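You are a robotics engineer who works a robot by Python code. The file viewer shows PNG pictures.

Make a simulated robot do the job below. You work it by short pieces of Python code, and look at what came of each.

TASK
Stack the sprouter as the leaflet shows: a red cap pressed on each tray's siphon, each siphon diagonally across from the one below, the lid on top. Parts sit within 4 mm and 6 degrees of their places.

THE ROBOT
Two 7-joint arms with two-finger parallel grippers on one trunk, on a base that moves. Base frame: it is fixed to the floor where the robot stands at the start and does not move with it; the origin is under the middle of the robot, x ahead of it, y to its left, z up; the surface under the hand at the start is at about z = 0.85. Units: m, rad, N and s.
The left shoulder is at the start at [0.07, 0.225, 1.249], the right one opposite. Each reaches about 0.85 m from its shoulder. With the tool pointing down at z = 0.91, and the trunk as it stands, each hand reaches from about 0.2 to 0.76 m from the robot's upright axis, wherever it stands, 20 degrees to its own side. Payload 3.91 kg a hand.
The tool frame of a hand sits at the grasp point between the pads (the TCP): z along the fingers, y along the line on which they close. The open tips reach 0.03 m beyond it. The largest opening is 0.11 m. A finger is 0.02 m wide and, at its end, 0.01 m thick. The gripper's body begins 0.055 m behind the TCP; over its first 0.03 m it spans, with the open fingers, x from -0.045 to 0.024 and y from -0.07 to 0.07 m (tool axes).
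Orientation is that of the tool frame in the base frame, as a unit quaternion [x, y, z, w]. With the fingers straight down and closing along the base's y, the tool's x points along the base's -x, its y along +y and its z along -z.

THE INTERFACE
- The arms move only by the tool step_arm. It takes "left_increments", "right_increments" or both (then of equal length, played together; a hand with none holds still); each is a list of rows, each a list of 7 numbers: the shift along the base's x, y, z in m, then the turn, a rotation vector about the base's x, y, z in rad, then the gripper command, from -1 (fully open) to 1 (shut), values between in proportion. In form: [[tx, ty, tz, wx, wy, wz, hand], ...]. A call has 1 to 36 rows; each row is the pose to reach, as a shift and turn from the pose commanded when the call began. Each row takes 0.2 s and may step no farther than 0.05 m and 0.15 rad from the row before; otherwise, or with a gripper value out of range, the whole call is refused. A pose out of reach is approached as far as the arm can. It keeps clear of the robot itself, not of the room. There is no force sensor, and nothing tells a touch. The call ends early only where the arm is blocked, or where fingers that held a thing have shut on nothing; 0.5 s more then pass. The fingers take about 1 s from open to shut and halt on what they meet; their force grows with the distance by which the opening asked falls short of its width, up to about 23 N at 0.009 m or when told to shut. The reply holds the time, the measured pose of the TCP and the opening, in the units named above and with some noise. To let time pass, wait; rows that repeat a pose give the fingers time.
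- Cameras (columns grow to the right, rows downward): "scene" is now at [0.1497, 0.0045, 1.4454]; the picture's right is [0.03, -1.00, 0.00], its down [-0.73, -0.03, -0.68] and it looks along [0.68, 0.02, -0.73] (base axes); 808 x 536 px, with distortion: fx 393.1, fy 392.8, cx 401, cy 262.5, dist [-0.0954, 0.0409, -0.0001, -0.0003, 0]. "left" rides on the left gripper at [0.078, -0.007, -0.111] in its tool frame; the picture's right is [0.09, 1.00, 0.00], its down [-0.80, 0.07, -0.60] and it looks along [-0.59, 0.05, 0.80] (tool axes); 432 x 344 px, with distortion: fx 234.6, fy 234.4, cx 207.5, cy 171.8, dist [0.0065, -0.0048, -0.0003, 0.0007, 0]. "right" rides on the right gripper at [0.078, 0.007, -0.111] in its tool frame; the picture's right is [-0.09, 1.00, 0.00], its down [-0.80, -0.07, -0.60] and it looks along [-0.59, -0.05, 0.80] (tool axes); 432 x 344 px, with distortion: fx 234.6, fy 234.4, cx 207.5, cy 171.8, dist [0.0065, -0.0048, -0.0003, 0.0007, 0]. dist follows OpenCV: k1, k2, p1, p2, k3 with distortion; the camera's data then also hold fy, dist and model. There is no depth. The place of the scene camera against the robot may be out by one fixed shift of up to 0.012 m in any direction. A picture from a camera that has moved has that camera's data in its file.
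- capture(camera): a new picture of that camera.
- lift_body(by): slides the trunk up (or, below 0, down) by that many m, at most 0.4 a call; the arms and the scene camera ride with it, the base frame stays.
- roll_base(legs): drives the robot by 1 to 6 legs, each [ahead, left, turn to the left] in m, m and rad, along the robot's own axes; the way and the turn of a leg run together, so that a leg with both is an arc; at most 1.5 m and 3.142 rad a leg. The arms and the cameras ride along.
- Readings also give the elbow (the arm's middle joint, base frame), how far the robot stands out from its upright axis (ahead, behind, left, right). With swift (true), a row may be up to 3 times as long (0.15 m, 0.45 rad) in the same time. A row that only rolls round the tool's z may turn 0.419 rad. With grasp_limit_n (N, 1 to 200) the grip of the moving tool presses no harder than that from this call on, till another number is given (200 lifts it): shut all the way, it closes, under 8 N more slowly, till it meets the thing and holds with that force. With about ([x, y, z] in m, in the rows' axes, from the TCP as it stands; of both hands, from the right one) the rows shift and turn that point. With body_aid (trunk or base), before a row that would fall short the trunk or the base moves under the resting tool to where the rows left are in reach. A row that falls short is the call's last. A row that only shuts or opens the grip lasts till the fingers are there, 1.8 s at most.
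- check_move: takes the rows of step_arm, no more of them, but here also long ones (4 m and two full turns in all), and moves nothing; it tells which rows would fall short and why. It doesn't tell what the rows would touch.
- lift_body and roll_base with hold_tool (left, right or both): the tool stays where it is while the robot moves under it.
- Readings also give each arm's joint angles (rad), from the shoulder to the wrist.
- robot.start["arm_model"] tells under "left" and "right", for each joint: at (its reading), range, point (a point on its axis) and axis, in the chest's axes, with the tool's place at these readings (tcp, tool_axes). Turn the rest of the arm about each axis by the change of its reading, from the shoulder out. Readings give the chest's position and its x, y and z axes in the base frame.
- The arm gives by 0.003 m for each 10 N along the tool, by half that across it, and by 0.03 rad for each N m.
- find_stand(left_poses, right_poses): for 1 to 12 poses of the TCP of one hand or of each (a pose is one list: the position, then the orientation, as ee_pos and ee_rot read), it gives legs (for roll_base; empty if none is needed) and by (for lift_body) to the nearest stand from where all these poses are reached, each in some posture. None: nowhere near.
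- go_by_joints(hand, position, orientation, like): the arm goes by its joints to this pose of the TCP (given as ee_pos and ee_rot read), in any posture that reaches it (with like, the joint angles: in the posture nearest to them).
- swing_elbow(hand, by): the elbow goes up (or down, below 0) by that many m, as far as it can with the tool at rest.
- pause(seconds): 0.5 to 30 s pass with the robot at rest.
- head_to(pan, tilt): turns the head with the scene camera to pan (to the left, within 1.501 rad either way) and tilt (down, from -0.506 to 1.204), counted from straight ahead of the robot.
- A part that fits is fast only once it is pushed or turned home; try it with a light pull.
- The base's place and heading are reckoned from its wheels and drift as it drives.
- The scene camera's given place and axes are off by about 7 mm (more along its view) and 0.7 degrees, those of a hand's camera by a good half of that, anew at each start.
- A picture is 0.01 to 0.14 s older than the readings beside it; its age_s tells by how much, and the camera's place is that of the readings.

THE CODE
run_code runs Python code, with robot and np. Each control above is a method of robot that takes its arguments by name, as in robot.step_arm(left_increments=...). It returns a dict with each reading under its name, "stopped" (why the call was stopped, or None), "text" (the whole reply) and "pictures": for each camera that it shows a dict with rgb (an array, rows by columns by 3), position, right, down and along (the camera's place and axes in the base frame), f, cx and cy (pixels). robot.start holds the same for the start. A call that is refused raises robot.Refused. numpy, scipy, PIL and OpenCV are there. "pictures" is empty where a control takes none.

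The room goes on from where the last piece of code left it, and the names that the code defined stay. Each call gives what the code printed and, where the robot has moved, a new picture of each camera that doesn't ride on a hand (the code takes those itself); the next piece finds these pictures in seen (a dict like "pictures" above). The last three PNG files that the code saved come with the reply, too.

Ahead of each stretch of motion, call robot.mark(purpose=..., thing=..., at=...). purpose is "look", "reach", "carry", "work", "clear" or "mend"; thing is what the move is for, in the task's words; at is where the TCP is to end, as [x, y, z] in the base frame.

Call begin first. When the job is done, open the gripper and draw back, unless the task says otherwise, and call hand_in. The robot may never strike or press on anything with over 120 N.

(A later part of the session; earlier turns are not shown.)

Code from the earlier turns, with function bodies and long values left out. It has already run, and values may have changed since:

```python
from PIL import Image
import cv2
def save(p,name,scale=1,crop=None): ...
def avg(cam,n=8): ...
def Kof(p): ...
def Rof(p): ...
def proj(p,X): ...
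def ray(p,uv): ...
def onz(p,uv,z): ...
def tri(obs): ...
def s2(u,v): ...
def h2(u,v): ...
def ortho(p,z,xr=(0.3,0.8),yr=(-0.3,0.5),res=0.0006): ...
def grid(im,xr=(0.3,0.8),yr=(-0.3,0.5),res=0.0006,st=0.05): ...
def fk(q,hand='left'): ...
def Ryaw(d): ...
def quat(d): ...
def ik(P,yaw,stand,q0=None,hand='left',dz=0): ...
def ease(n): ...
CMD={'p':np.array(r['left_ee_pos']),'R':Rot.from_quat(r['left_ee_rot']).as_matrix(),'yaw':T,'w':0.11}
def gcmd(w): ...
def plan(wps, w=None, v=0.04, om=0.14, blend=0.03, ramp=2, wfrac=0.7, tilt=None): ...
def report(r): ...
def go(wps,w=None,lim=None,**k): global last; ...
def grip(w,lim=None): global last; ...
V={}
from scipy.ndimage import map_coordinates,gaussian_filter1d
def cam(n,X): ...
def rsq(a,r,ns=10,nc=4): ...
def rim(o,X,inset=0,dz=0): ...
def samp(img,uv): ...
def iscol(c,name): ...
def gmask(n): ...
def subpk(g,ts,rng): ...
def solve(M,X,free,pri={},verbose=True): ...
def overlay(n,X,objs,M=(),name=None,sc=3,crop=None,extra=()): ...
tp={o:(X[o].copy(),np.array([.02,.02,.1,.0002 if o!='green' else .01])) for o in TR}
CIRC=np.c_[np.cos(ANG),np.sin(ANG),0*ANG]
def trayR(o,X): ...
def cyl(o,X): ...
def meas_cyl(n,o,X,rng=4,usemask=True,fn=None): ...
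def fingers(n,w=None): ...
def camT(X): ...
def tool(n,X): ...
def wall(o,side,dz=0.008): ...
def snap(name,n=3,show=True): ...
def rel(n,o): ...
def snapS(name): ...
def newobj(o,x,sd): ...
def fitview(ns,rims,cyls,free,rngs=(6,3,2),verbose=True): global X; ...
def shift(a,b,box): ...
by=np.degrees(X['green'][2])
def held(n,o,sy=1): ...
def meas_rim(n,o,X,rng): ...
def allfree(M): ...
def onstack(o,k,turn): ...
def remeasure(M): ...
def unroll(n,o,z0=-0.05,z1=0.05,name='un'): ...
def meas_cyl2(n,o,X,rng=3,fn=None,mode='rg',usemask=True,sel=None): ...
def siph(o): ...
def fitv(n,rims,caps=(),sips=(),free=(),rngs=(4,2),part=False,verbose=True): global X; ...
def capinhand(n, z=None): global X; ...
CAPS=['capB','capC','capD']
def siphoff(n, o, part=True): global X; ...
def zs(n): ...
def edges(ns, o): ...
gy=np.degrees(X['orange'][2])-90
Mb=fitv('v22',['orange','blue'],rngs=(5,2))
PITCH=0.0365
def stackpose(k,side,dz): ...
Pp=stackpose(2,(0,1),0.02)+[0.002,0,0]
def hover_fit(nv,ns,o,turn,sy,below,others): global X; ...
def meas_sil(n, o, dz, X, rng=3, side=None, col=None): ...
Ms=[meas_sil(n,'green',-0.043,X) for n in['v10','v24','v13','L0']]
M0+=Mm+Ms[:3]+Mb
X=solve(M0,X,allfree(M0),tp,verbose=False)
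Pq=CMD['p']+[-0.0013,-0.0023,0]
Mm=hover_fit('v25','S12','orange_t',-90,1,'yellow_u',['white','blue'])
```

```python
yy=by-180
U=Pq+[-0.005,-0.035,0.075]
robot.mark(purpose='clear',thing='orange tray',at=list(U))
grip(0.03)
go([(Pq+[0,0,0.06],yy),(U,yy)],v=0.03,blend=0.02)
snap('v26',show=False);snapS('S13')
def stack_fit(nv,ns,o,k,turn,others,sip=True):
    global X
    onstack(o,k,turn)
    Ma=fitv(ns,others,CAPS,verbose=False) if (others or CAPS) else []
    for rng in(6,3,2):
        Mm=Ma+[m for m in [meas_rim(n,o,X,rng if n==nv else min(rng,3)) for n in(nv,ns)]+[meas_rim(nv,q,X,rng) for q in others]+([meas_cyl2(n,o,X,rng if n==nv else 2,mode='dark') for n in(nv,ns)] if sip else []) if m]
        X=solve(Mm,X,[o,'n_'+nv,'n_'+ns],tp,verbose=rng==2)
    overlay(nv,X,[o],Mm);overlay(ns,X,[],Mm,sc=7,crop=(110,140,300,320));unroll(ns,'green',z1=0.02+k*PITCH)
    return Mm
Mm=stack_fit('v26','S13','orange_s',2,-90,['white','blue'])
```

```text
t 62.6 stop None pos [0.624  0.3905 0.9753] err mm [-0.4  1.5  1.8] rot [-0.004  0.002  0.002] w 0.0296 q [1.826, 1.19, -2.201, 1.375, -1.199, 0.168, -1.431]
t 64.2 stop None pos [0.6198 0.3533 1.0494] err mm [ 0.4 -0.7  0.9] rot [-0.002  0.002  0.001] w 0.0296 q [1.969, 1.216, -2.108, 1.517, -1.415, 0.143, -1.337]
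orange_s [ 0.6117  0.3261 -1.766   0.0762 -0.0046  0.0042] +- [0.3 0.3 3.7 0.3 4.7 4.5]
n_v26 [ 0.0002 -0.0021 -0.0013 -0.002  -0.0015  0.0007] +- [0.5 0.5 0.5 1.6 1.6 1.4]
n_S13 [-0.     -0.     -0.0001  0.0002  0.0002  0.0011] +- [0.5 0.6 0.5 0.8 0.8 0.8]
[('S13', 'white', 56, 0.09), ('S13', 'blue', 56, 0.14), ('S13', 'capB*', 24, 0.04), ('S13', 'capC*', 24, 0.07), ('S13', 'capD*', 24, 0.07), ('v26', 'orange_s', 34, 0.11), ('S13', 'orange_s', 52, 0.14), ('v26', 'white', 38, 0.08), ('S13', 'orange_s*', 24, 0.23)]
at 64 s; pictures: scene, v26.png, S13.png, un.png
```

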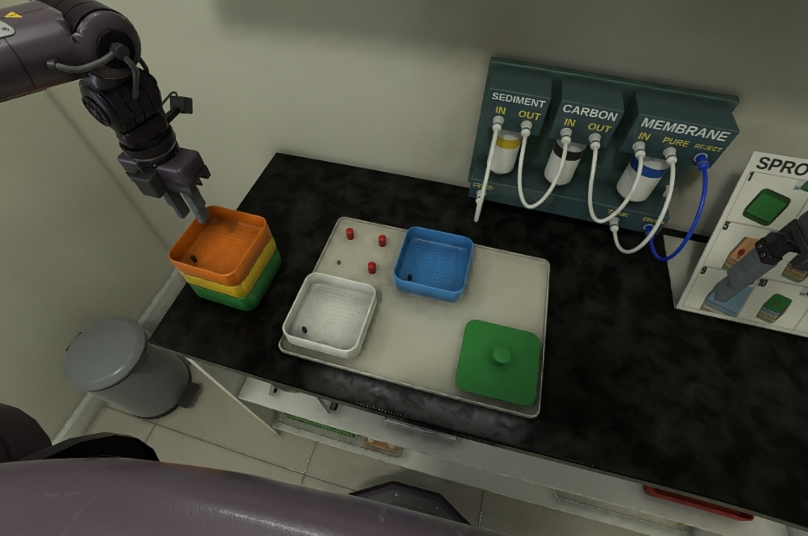

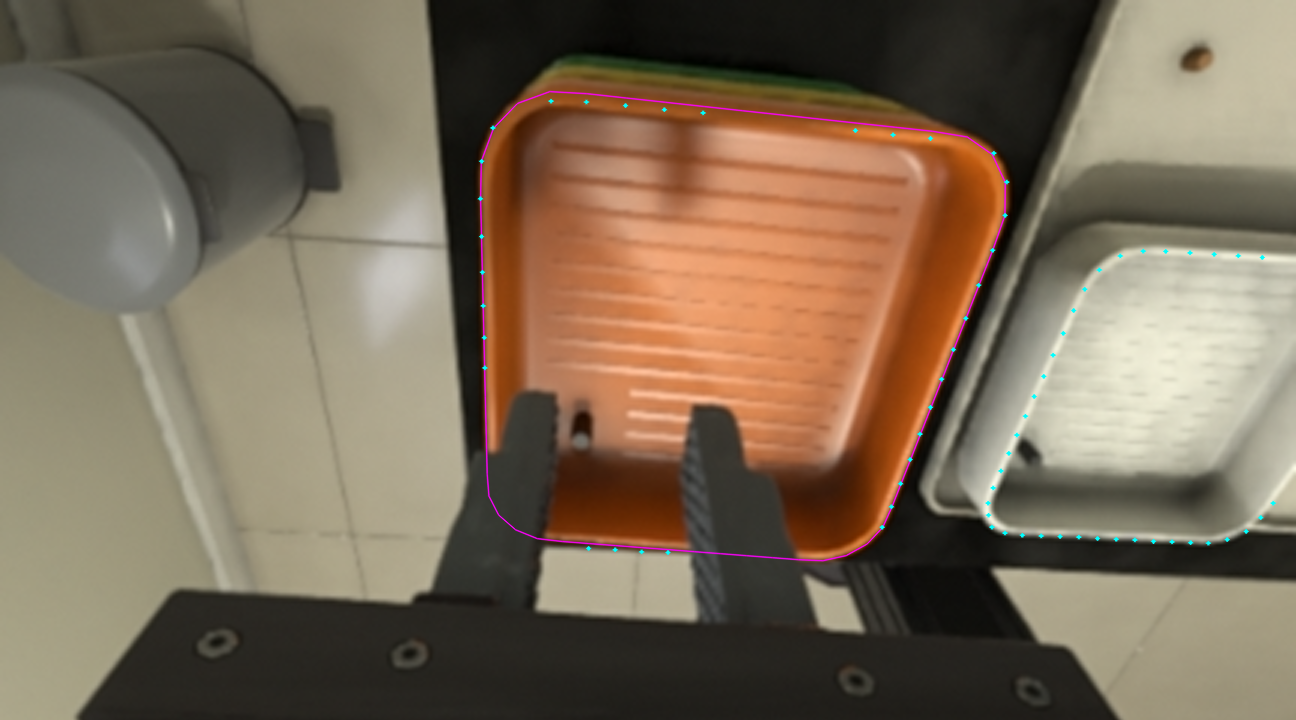

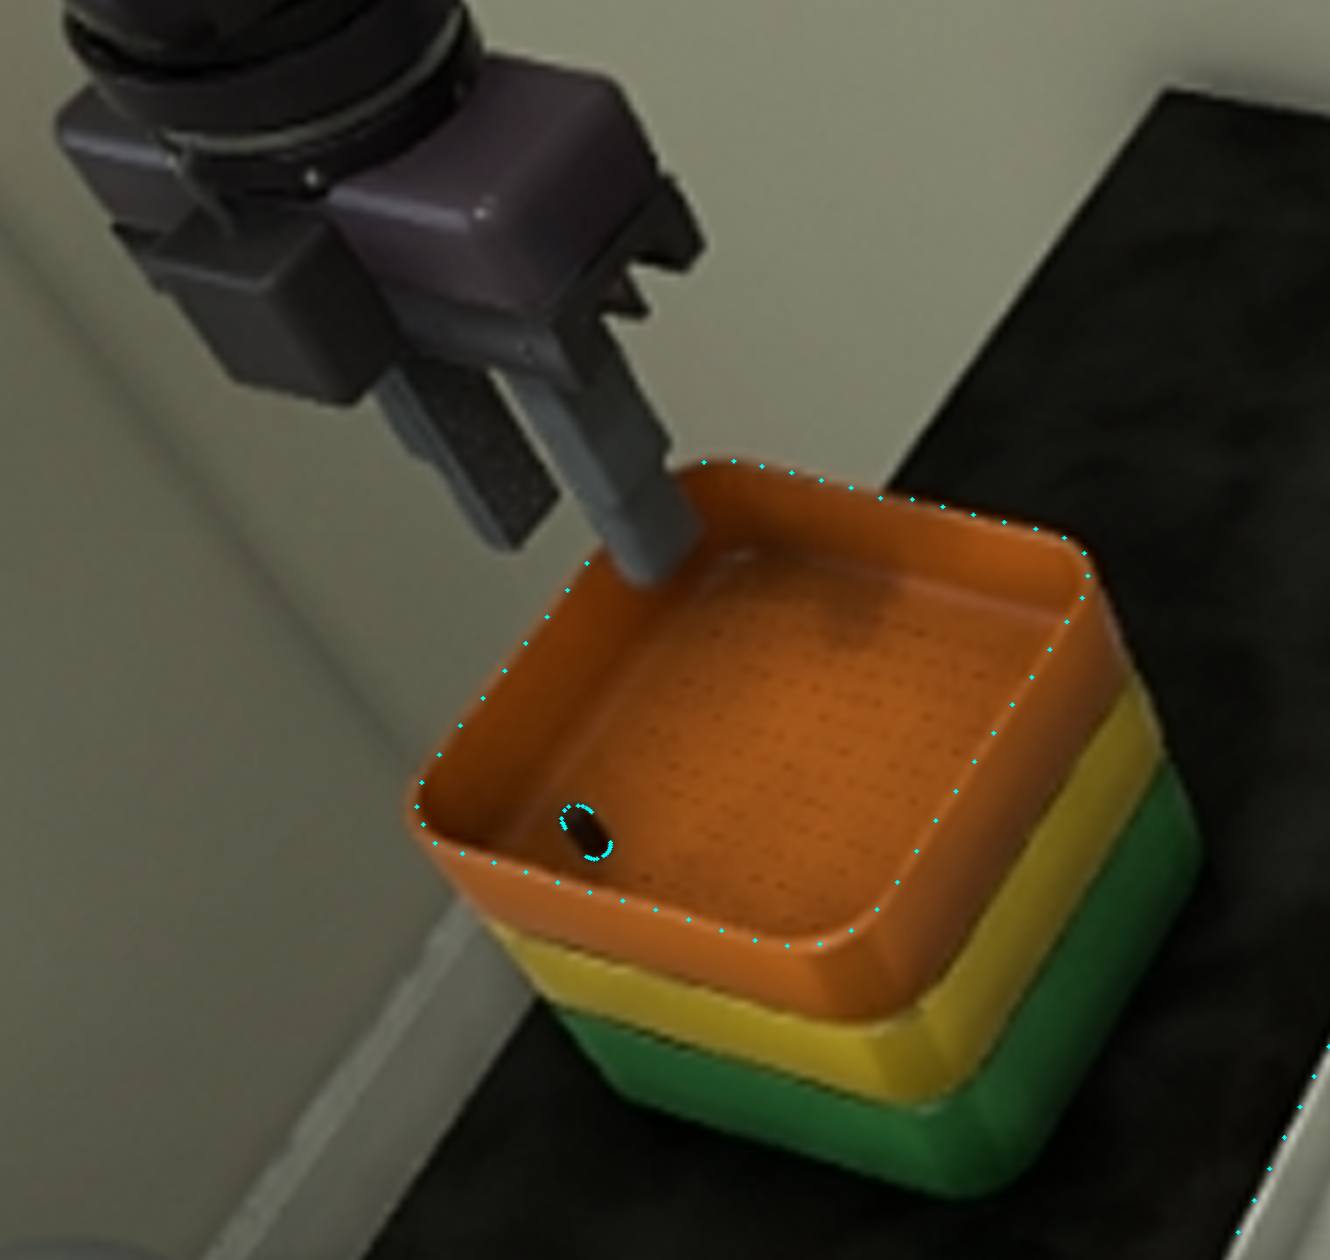

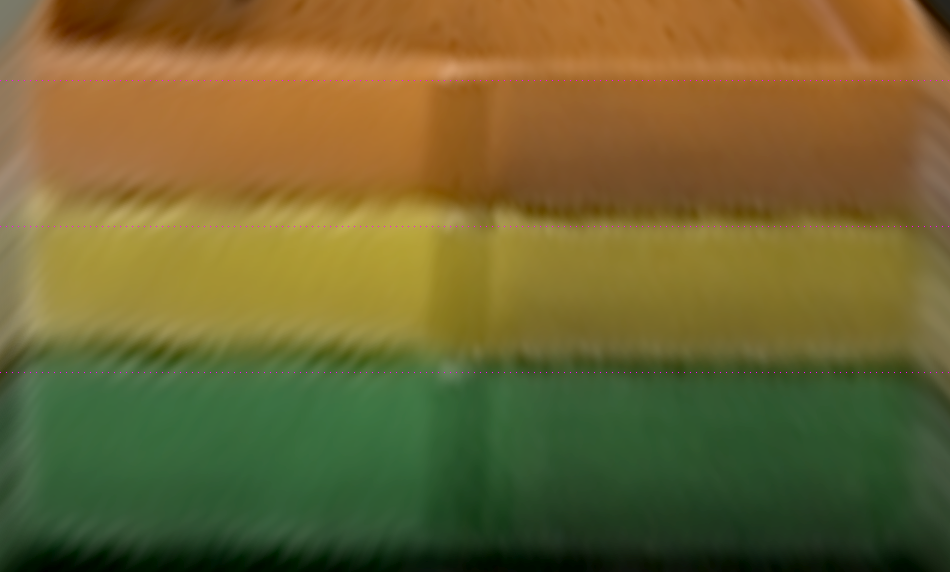

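```python
M0+=Mm+[meas_sil('v26','green',-0.043,X)]
def bundle(keys):
    global X
    X=solve(M0,X,allfree(M0),tp,verbose=False)
    for k in keys: print(k,X[k])
off=np.array([-0.002,0.001,0.0035])
G=np.r_[X['capB'],X['capS'][1]+0.037]-off
robot.mark(purpose='reach',thing='red cap',at=list(G))
go([([0.635,0.20,1.04],yy),(G+[0,0.004,0.075],yy),(G+[0,0,0.02],yy)],w=0.033,v=0.04,blend=0.04)
snap('v27',show=False)
Mb=fitv('v27',['white','blue'],CAPS,rngs=(6,3,2))
M0+=Mb;bundle(['cL','zr','green','orange_s','capS','sipS','n_v27'])
t,R=tool('v27',X);print(t-CMD['p'],R.T@(np.r_[X['capB'],X['capS'][1]]-t))
overlay('v27',X,[],Mb)
```

```text
t 67.6 stop None pos [0.6517 0.0693 0.9142] err mm [-1.1  1.1  2.1] rot [ 0.     0.004 -0.001] w 0.0327 q [1.557, 0.49, -2.037, 1.323, -1.107, 0.099, -0.75]
n_v27 [-0.0022  0.0009  0.0016 -0.0018  0.0045 -0.0028] +- [0.3 0.3 0.4 1.7 1.8 1.6]
[('v27', 'blue', 17, 0.26), ('v27', 'capB*', 24, 0.5), ('v27', 'capD*', 22, 0.52)]
cL [ 0.0013 -0.0007 -0.0072  0.0049 -0.0055  0.0026]
zr [0.8991]
green [ 0.6126  0.3279 -0.1854  0.0008]
orange_s [ 0.6117  0.3263 -1.7647  0.0765 -0.0041  0.0038]
capS [0.0072 0.8585 0.0201]
sipS [ 0.0379  0.0036 -0.0334 -0.0209]
n_v27 [-0.0019  0.001   0.0012 -0.0011  0.0037 -0.0017]
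[-0.0032  0.0007  0.0033] [ 0.0019 -0.0007  0.0569]
at 68 s; pictures: scene, v27.png
```

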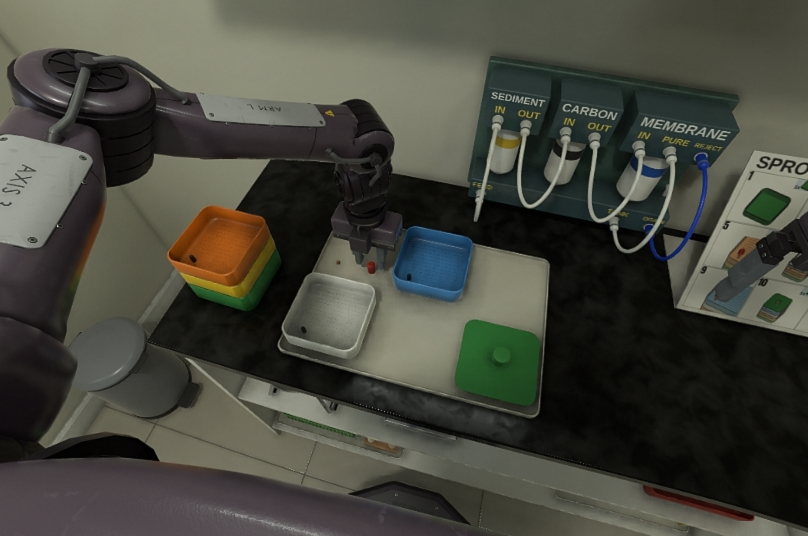

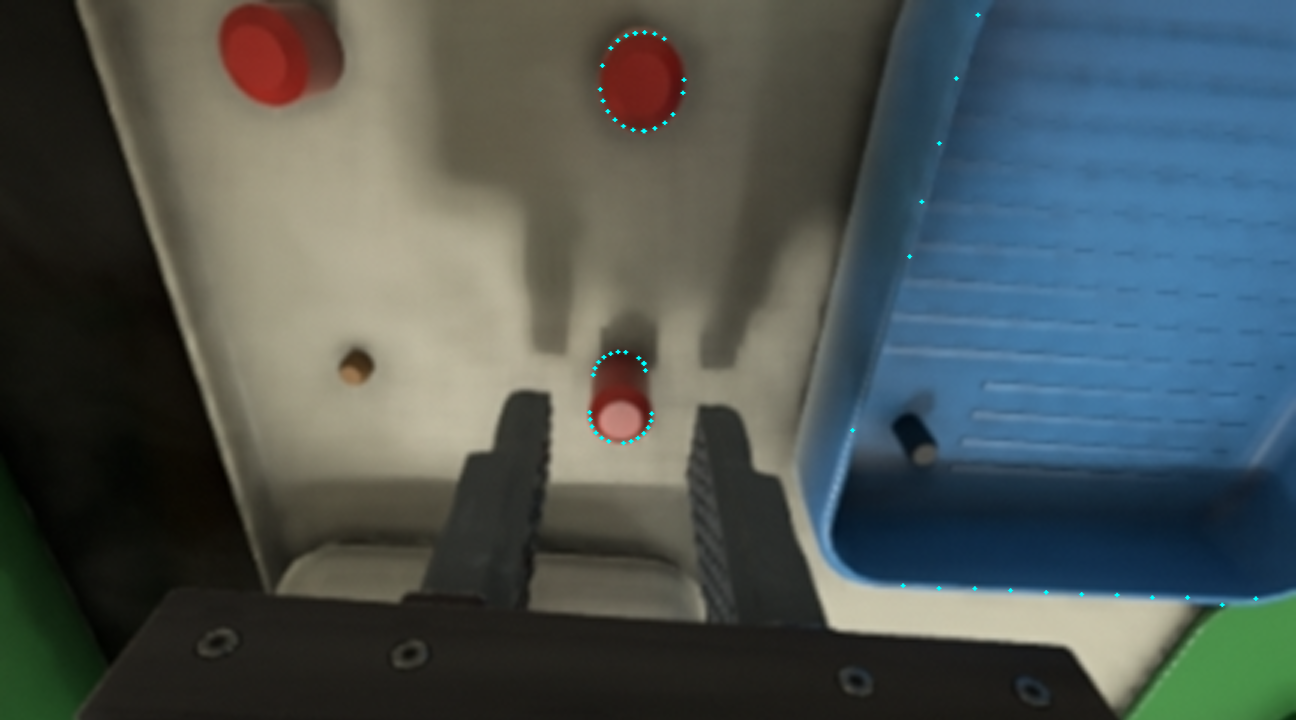

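```python
G=CMD['p']+np.r_[X['capB'],X['capS'][1]]-(t+R@[0,0,0.037]);print(G-CMD['p'])
go([(G+[0,0,0.012],yy),(G,yy)],v=0.012,ramp=1)
grip(0,lim=200)
snap('v28',show=False)
offS=tool('v26',X)[0]-V['v26']['cmd']['p']
H=siph('orange_s')+[0,0,0.037+0.017]-offS;print(H,offS)
robot.mark(purpose='carry',thing='red cap',at=list(H-[0,0,0.029]))
zt=H[2]+0.025
go([(G+[0,0,0.075],yy),([0.61,0.22,zt],yy),([H[0],H[1],zt],yy),(H,yy)],v=0.03,blend=0.03,ramp=3)
snap('v29')
CAPS=['capC','capD']
M15=fitv('v28',['blue'],CAPS)
M16=fitv('v29',['white','orange_s'],[],['orange_s'],part=True)
M0+=M15+M16;bundle(['orange_s','n_v29','sipS'])
IH=capinhand('v28');capinhand('v29',IH[2])
e,m=siphoff('v29','orange_s')
def showcap(n,o,m):
    t,R=tool(n,X)
    overlay(n,X,[o],[m],name=n+'z',sc=10,crop=(150,100,270,180),extra=[cyl(o,X)[:24],(IH+CIRC*.0075)@R.T+t,(IH-[0,0,.0203]+CIRC*.0075)@R.T+t])
showcap('v29','orange_s',m)
```

```text
[ 0.0019  0.0003 -0.0199]
t 68.5 stop None pos [0.6544 0.0685 0.8947] err mm [-0.2  0.   2.5] rot [0.    0.004 0.001] w 0.0327 q [1.517, 0.468, -2.049, 1.271, -1.073, 0.096, -0.77]
t 69.3 stop None pos [0.6544 0.0683 0.8951] err mm [-0.2 -0.2  2.9] rot [ 0.     0.004 -0.001] w 0.015 q [1.517, 0.466, -2.049, 1.271, -1.075, 0.096, -0.77]
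[0.5825 0.3723 1.0073] [-0.0007 -0.0016  0.0013]
t 73.6 stop None pos [0.5826 0.3728 1.0086] err mm [0.1 0.5 1.3] rot [ 0.     0.004 -0.001] w 0.015 q [1.899, 1.349, -2.11, 1.611, -1.351, 0.063, -1.361]
n_v28 [-0.001   0.0008 -0.0004  0.0009  0.001   0.0013] +- [0.3 0.3 0.3 1.9 1.9 1.5]
[('v28', 'blue', 9, 0.34), ('v28', 'capC*', 22, 0.73), ('v28', 'capD*', 24, 0.35)]
n_v29 [ 0.0001 -0.0023  0.0012 -0.0001 -0.0012  0.002 ] +- [0.4 0.3 0.2 1.4 1.5 1. ]
[('v29', 'white', 23, 0.06), ('v29', 'orange_s', 27, 0.09), ('v29', 'orange_s*', 13, 0.12)]
orange_s [ 0.6118  0.3267 -1.7653  0.0763 -0.0054  0.0034]
n_v29 [ 0.0004 -0.0018  0.0009 -0.001  -0.0009  0.0013]
sipS [ 0.0379  0.0036 -0.0334 -0.021 ]
cap in hand [-0.0001 -0.0003  0.0368] res [-0.5 -0.6 -0.3 -0.2 -0.2 -0.4 -0.5 -0.5 -0.4 -0.1 -0.  -0.2 -0.2 -0.5 -1.  -1.  -0.9 -1.  -0.7  1.3]
cap in hand [ 0.0005 -0.0003  0.0368] res [ 0.  -0.1 -0.4 -1.6 -1.4 -1.2 -1.3 -0.6 -0.  -0.9  0.7  0.1 -0.5 -0.6 -0.6 -0.3 -0.  -0.2 -0.8]
siphon resid [ 0.0001 -0.0002  0.    ] siphon top - cap bottom [-0.0004 -0.0011 -0.0193] tilt [-0.0006  0.004   0.0022]
at 74 s; pictures: scene, v29.png, v29z.png
```

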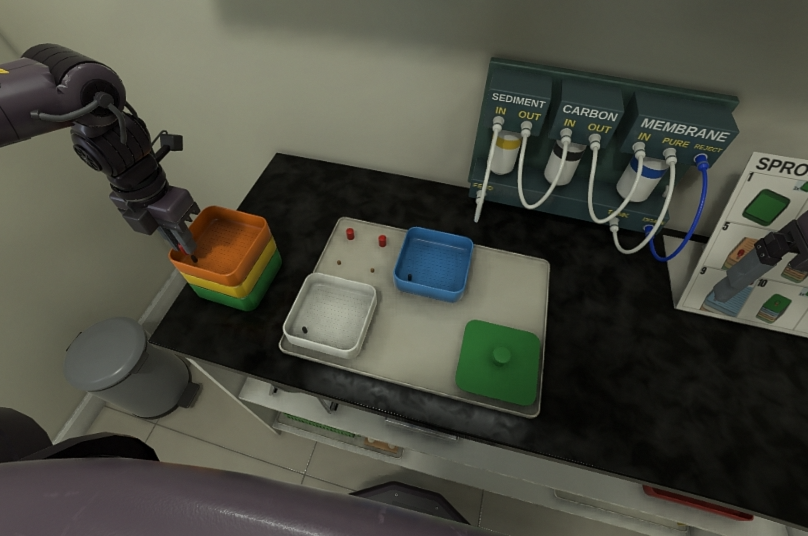

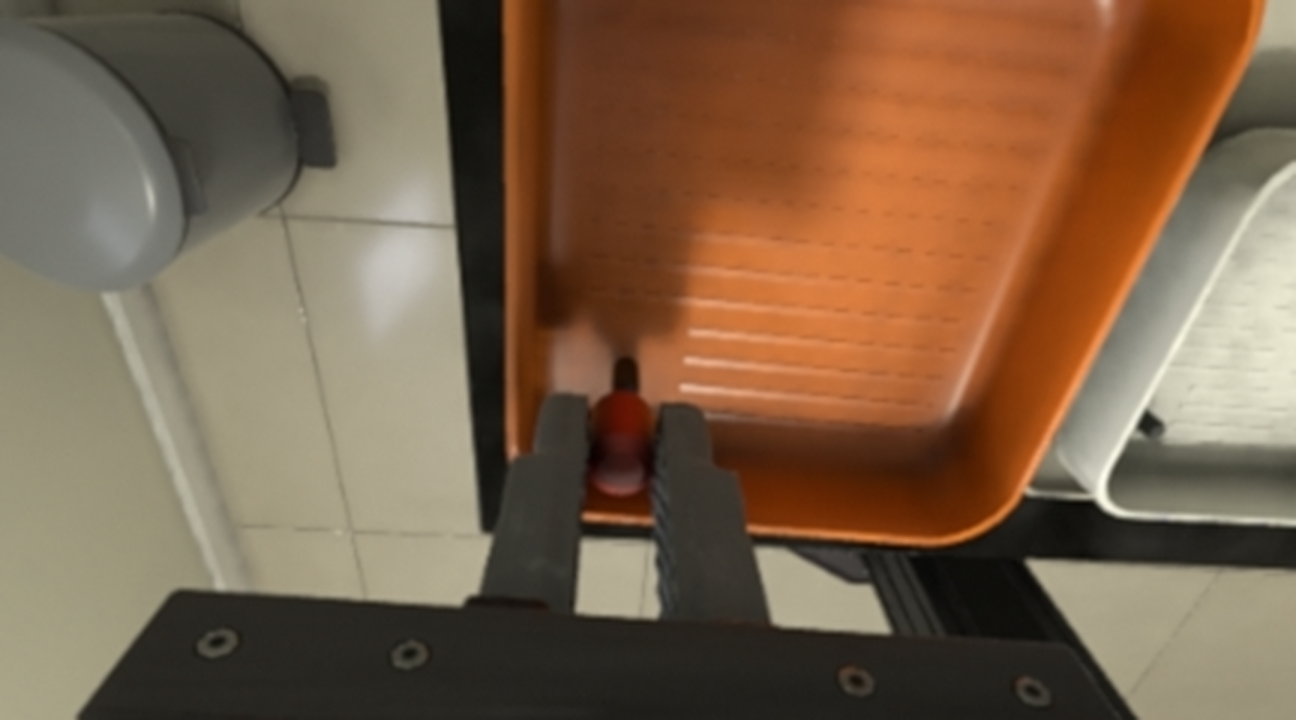

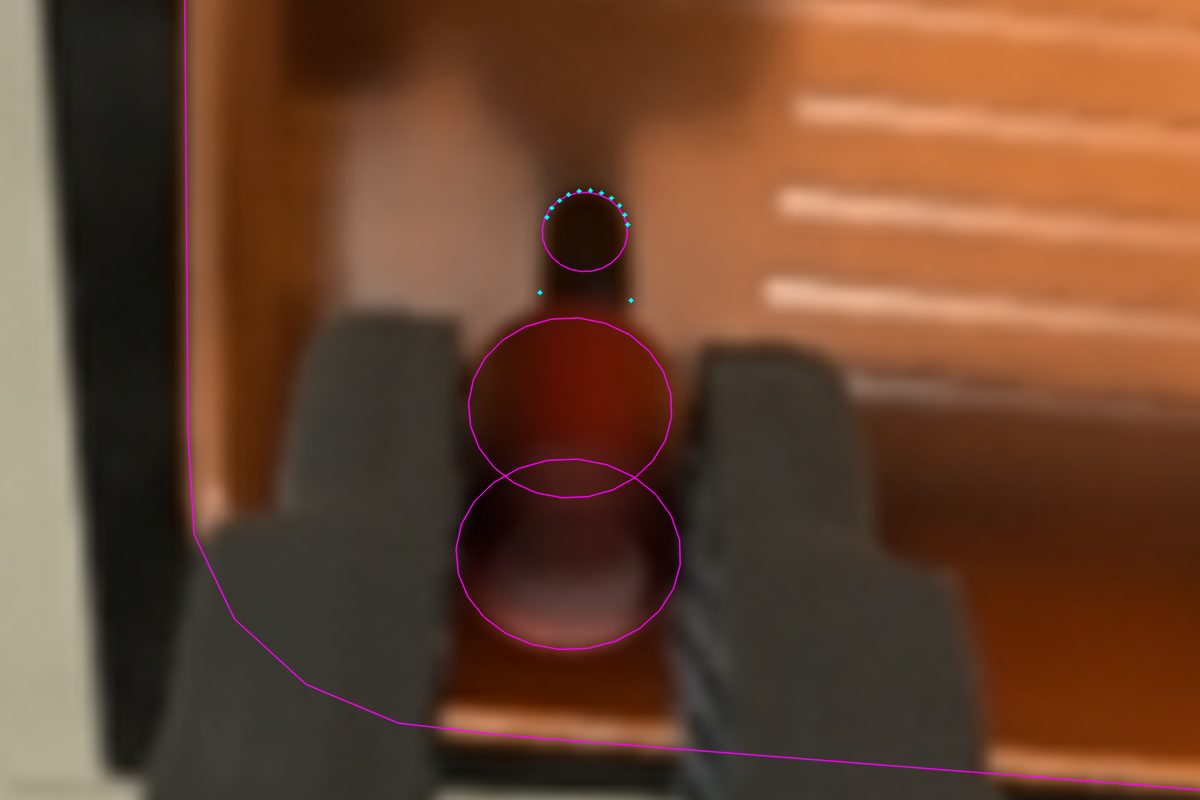

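```python
def strip(ns,crop=(185,110,230,175),sc=9,name='strip',gam=0.6):
    ims=[cv2.resize(V[n]['rgb'][crop[1]:crop[3],crop[0]:crop[2]],None,fx=sc,fy=sc,interpolation=cv2.INTER_CUBIC) for n in ns]
    im=(255*(np.hstack(ims)/255.)**gam).astype(np.uint8);im[::sc*10,::5]=(0,255,255)
    Image.fromarray(im).save(name+'.png')
strip(['v15','v16','v28','v29'])
snapS('S14');strip(['S14'],(165,225,215,275),18,'sz')
```

```text
at 74 s; pictures: strip.png, sz.png
```

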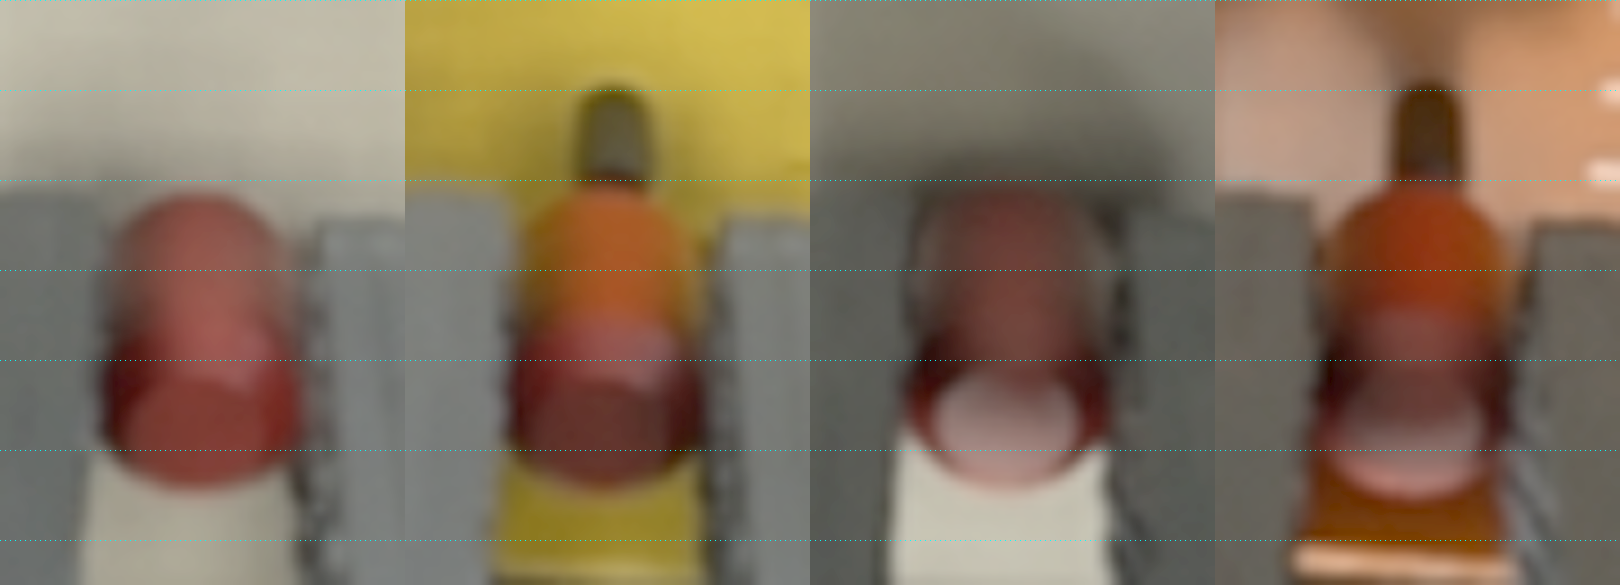

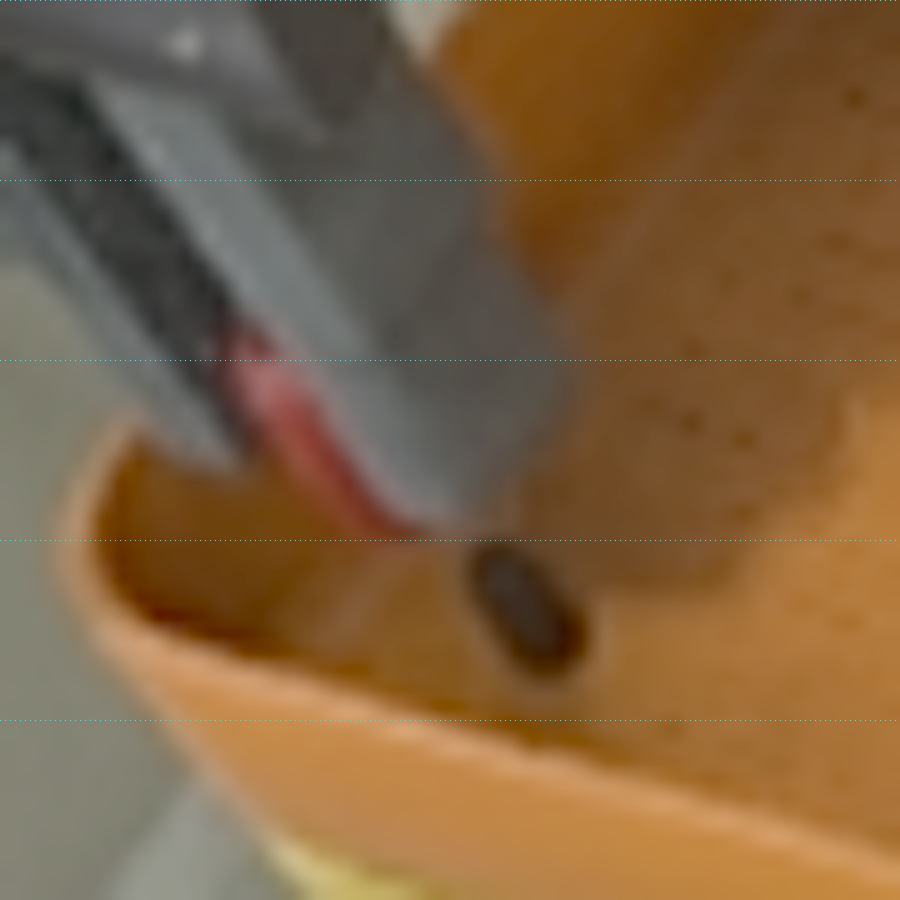

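```python
IH[:2]=[0.0008,0.0]
e,m=siphoff('v29','orange_s')
B=CMD['p']+e+[0,0,-0.0124]
robot.mark(purpose='work',thing='red cap onto the orange tray\'s siphon',at=list(B))
go([(B+[0,0,0.019],yy),(B+[0,0,0.003],yy)],v=0.006,ramp=1,blend=0.004)
snap('v30')
fitv('v30',['white','orange_s']);t,R=tool('v30',X);print(t+R@IH-siph('orange_s'),zs('v29'),zs('v30'))
strip(['v28','v29','v30'])
```

```text
siphon resid [ 0.0001 -0.0002  0.    ] siphon top - cap bottom [-0.0012 -0.0007 -0.0193] tilt [-0.0006  0.004   0.0022]
t 75.1 stop None pos [0.581  0.3721 0.98  ] err mm [-0.3  0.4  1.4] rot [ 0.     0.002 -0.001] w 0.015 q [1.829, 1.337, -2.126, 1.6, -1.265, 0.051, -1.356]
n_v30 [ 0.0002 -0.0012  0.0006 -0.0012 -0.0006 -0.0018] +- [0.4 0.3 0.2 1.4 1.6 1.4]
[('v30', 'white', 17, 0.07), ('v30', 'orange_s', 22, 0.26)]
[-0.0002 -0.001  -0.0086] cmd z 1.0073 read 1.0086 cam 1.0089 cmd z 0.9786 read 0.9800 cam 0.9816
at 75 s; pictures: scene, v30.png, strip.png
```

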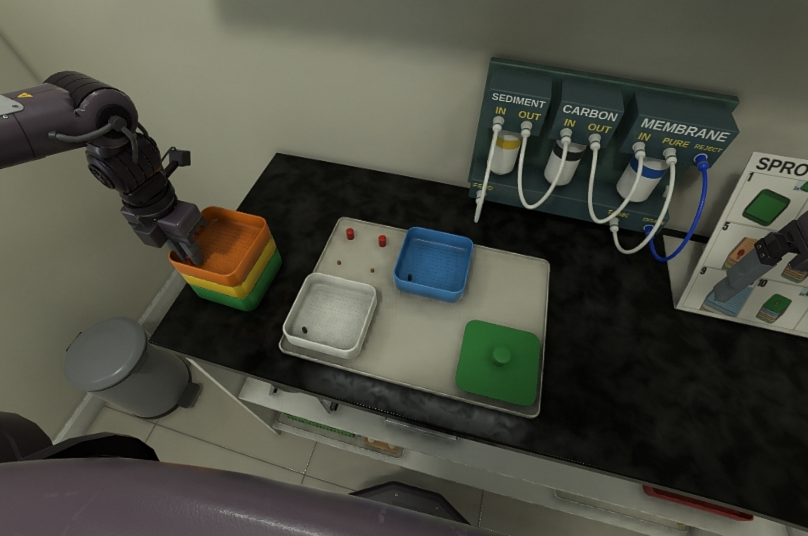

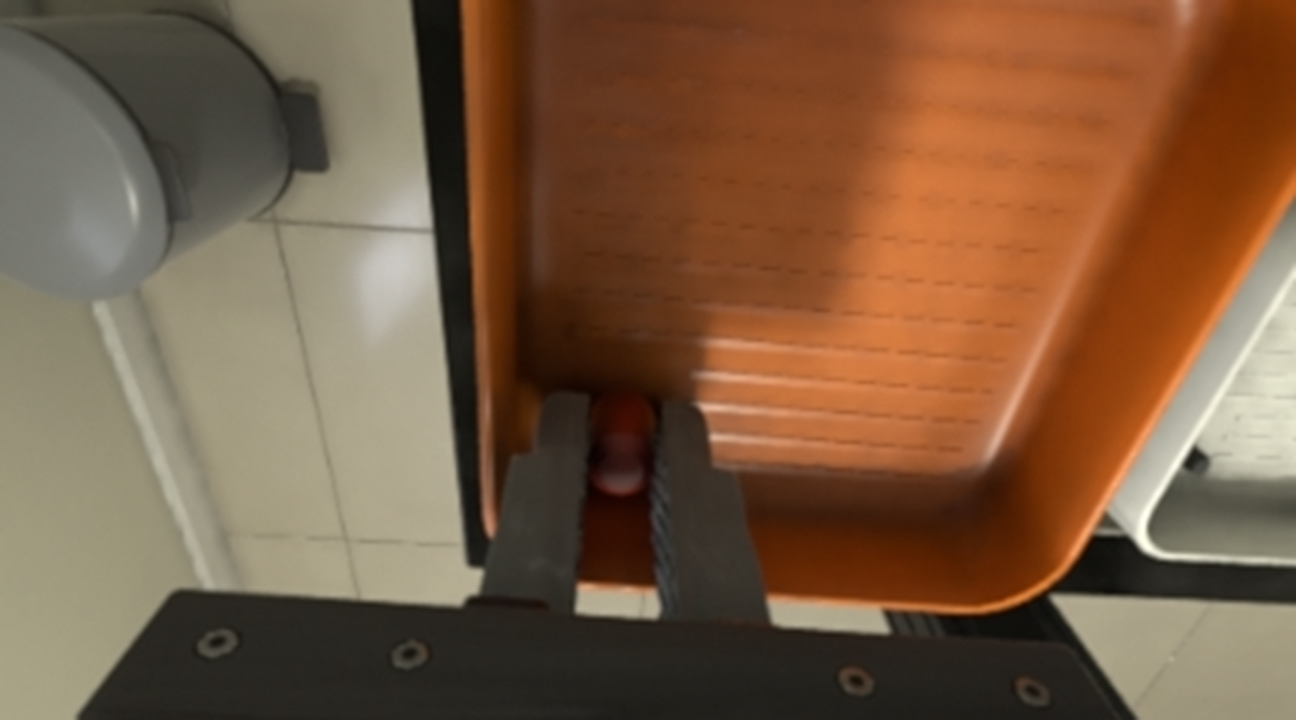

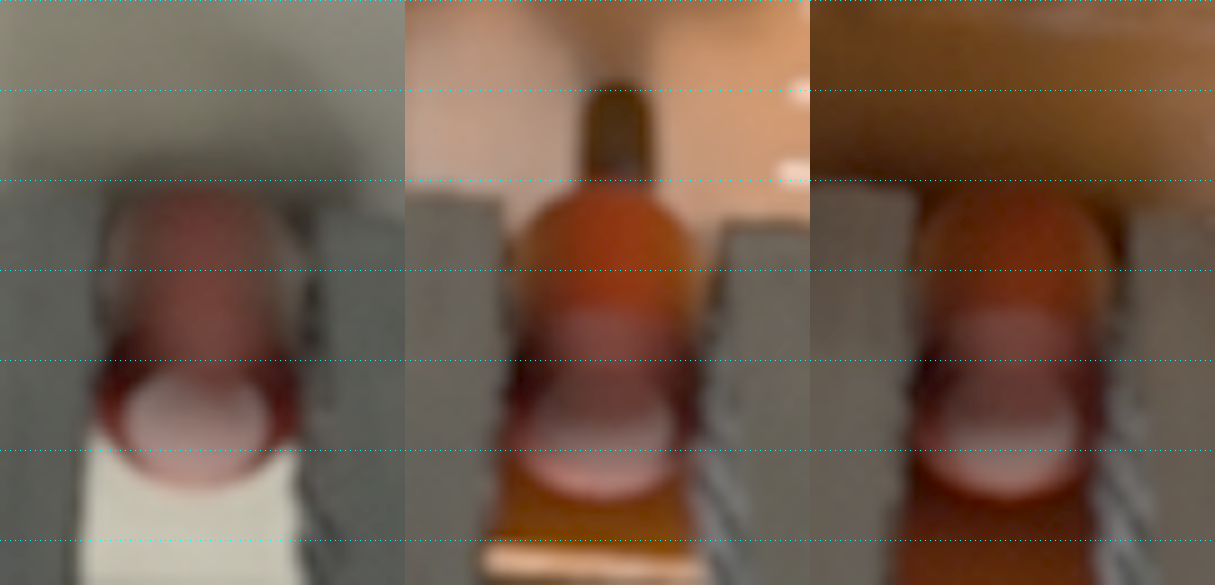

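```python
def press_pull(o,n1,n2,others):
    yw=CMD['yaw']
    go([(B+[0,0,-0.0065],yw)],v=0.003,ramp=0)
    snap(n1)
    fitv(n1,others+[o],verbose=False);t,R=tool(n1,X);d=t+R@IH-siph(o);print('pressed',d,zs(n1))
    if d[2]>-0.0105: print('not down');return
    robot.mark(purpose='work',thing='light pull on the red cap',at=list(B+[0,0,0.0045]))
    go([(B+[0,0,0.0045],yw)],v=0.004,ramp=0)
    snap(n2)
    fitv(n2,[o],verbose=False);t,R=tool(n2,X);print('pulled, vs tray',t+R@IH-siph(o),zs(n2))
    edges([n1,n2],o)
    for q in others:
        try: edges([n1,n2],q)
        except Exception as ex: print(q,'not seen')
B=B+[0,0.0005,0]
press_pull('orange_s','v31','v32',['white'])
strip(['v30','v31']+(['v32'] if 'v32' in V else []))
```

```text
t 76.3 stop None pos [0.5817 0.3709 0.9755] err mm [ 0.4 -1.3  6.4] rot [0.    0.002 0.001] w 0.0151 q [1.813, 1.326, -2.126, 1.585, -1.251, 0.054, -1.361]
pressed [-0.0002 -0.0008 -0.0121] cmd z 0.9691 read 0.9755 cam 0.9790
t 77.3 stop None pos [0.5803 0.3724 0.9809] err mm [-1.   0.2  0.8] rot [0.001 0.006 0.003] w 0.0153 q [1.826, 1.339, -2.117, 1.6, -1.272, 0.049, -1.358]
pulled, vs tray [-0.002   0.0022 -0.0089] cmd z 0.9801 read 0.9809 cam 0.9827
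v31 orange_s [ 0.3 -2.9 -0.  -0.  -0.3 -0.5 -0.6  0.6  0.3  0.1 -0.  -0.3 -0.5 -0.5 -1.3  0.5  0.9  0.8  0.6]
v32 orange_s [ 0.5 -2.8 -0.  -0.2 -0.4 -0.7 -1.   0.6  0.4  0.1 -0.  -0.3 -0.5  0.2 -1.2  0.5  0.9  0.8  0.7]
v31 white [ 0.1  0.1  0.1  0.1  0.1  0.   0.1  0.1 -0.2 -0.   0.2 -0.1  0.  -0.1  0.1 -0.1]
v32 white [ 1.6  1.6  1.6  1.6  1.6  1.5  1.5  1.5  0.6 -0.4 -2.5 -3.2 -3.  -3.2 -3.1 -3.2]
at 77 s; pictures: scene, v31.png, v32.png, strip.png
```

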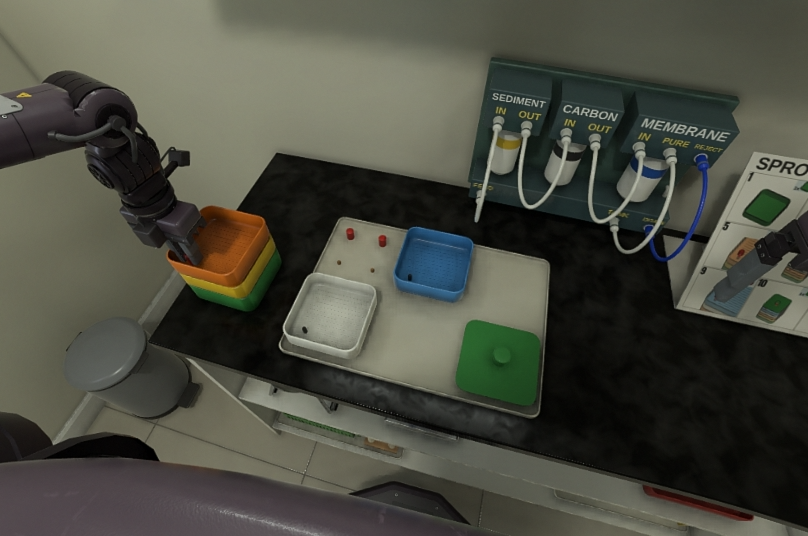

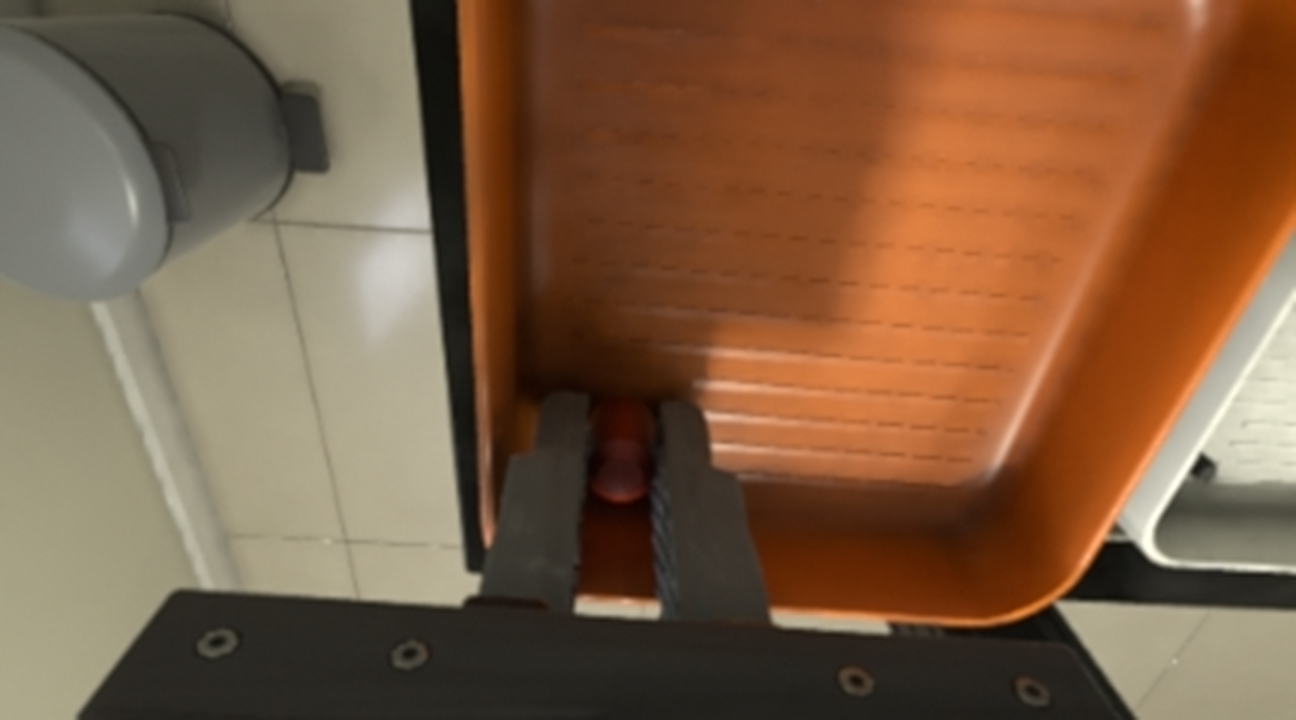

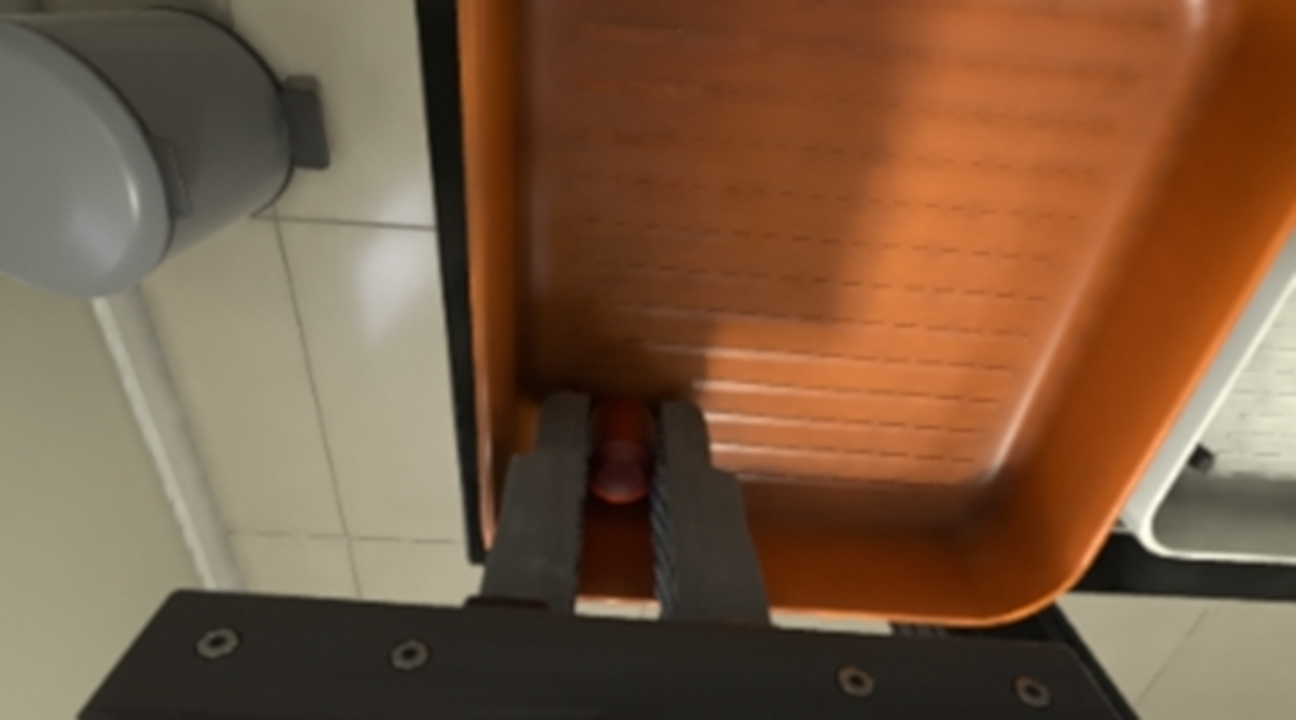

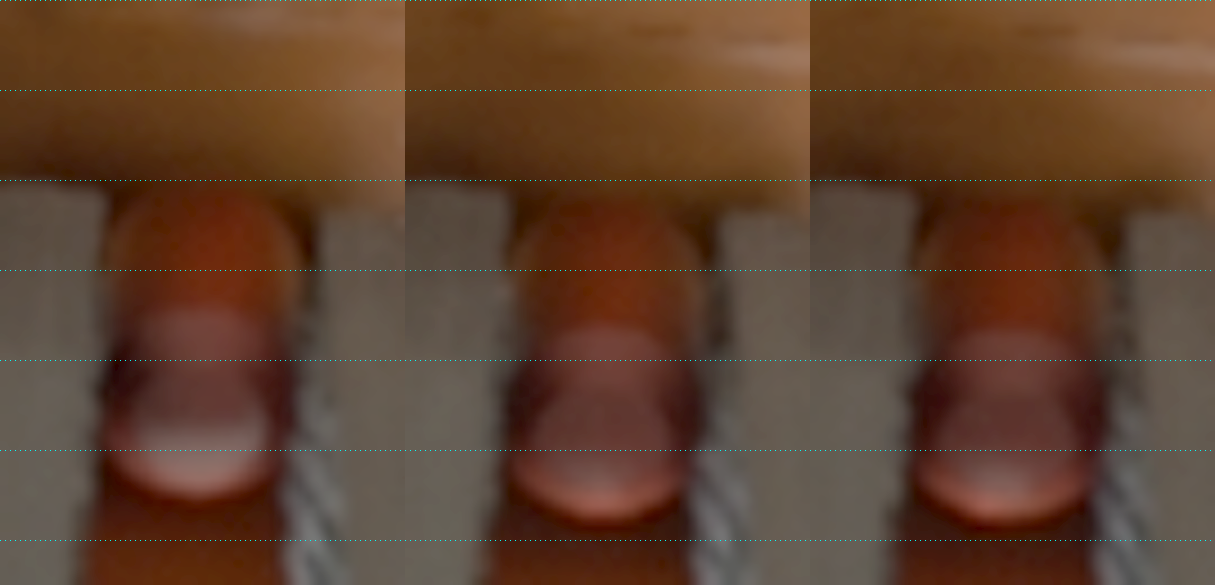

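```python
robot.mark(purpose='work',thing='red cap',at=list(B))
go([(B+[0,0,0.0],yy)],v=0.004,ramp=0)
snap('v33',show=False)
robot.mark(purpose='clear',thing='red cap',at=list(B+[0,-0.02,0.075]))
grip(0.021)
snap('v34');snapS('S15')
strip(['v28','v31','v33','v34'])
fitv('v34',['white','orange_s']);t,R=tool('v34',X);print(t+R@IH-siph('orange_s'))
c=siph('orange_s')+[0,0,-0.0124]
overlay('v34',X,['orange_s'],name='v34z',sc=12,crop=(165,110,255,180),extra=[c+CIRC*.0075,c+[0,0,.0203]+CIRC*.0075])
```

```text
t 77.9 stop None pos [0.5813 0.3719 0.9781] err mm [ 0.  -0.3  2.5] rot [0.001 0.006 0.001] w 0.0153 q [1.813, 1.333, -2.119, 1.593, -1.26, 0.051, -1.36]
t 78.6 stop None pos [0.581  0.3718 0.9781] err mm [-0.3 -0.4  2.5] rot [0.    0.004 0.001] w 0.0213 q [1.869, 1.328, -2.185, 1.599, -1.244, 0.061, -1.353]
n_v34 [ 0.0005 -0.0019 -0.0005  0.0004 -0.0013 -0.0017] +- [0.4 0.3 0.2 1.4 1.7 1.4]
[('v34', 'white', 16, 0.06), ('v34', 'orange_s', 20, 0.43)]
[-0.0005 -0.0002 -0.0124]
at 79 s; pictures: scene, v34.png, strip.png, v34z.png
```

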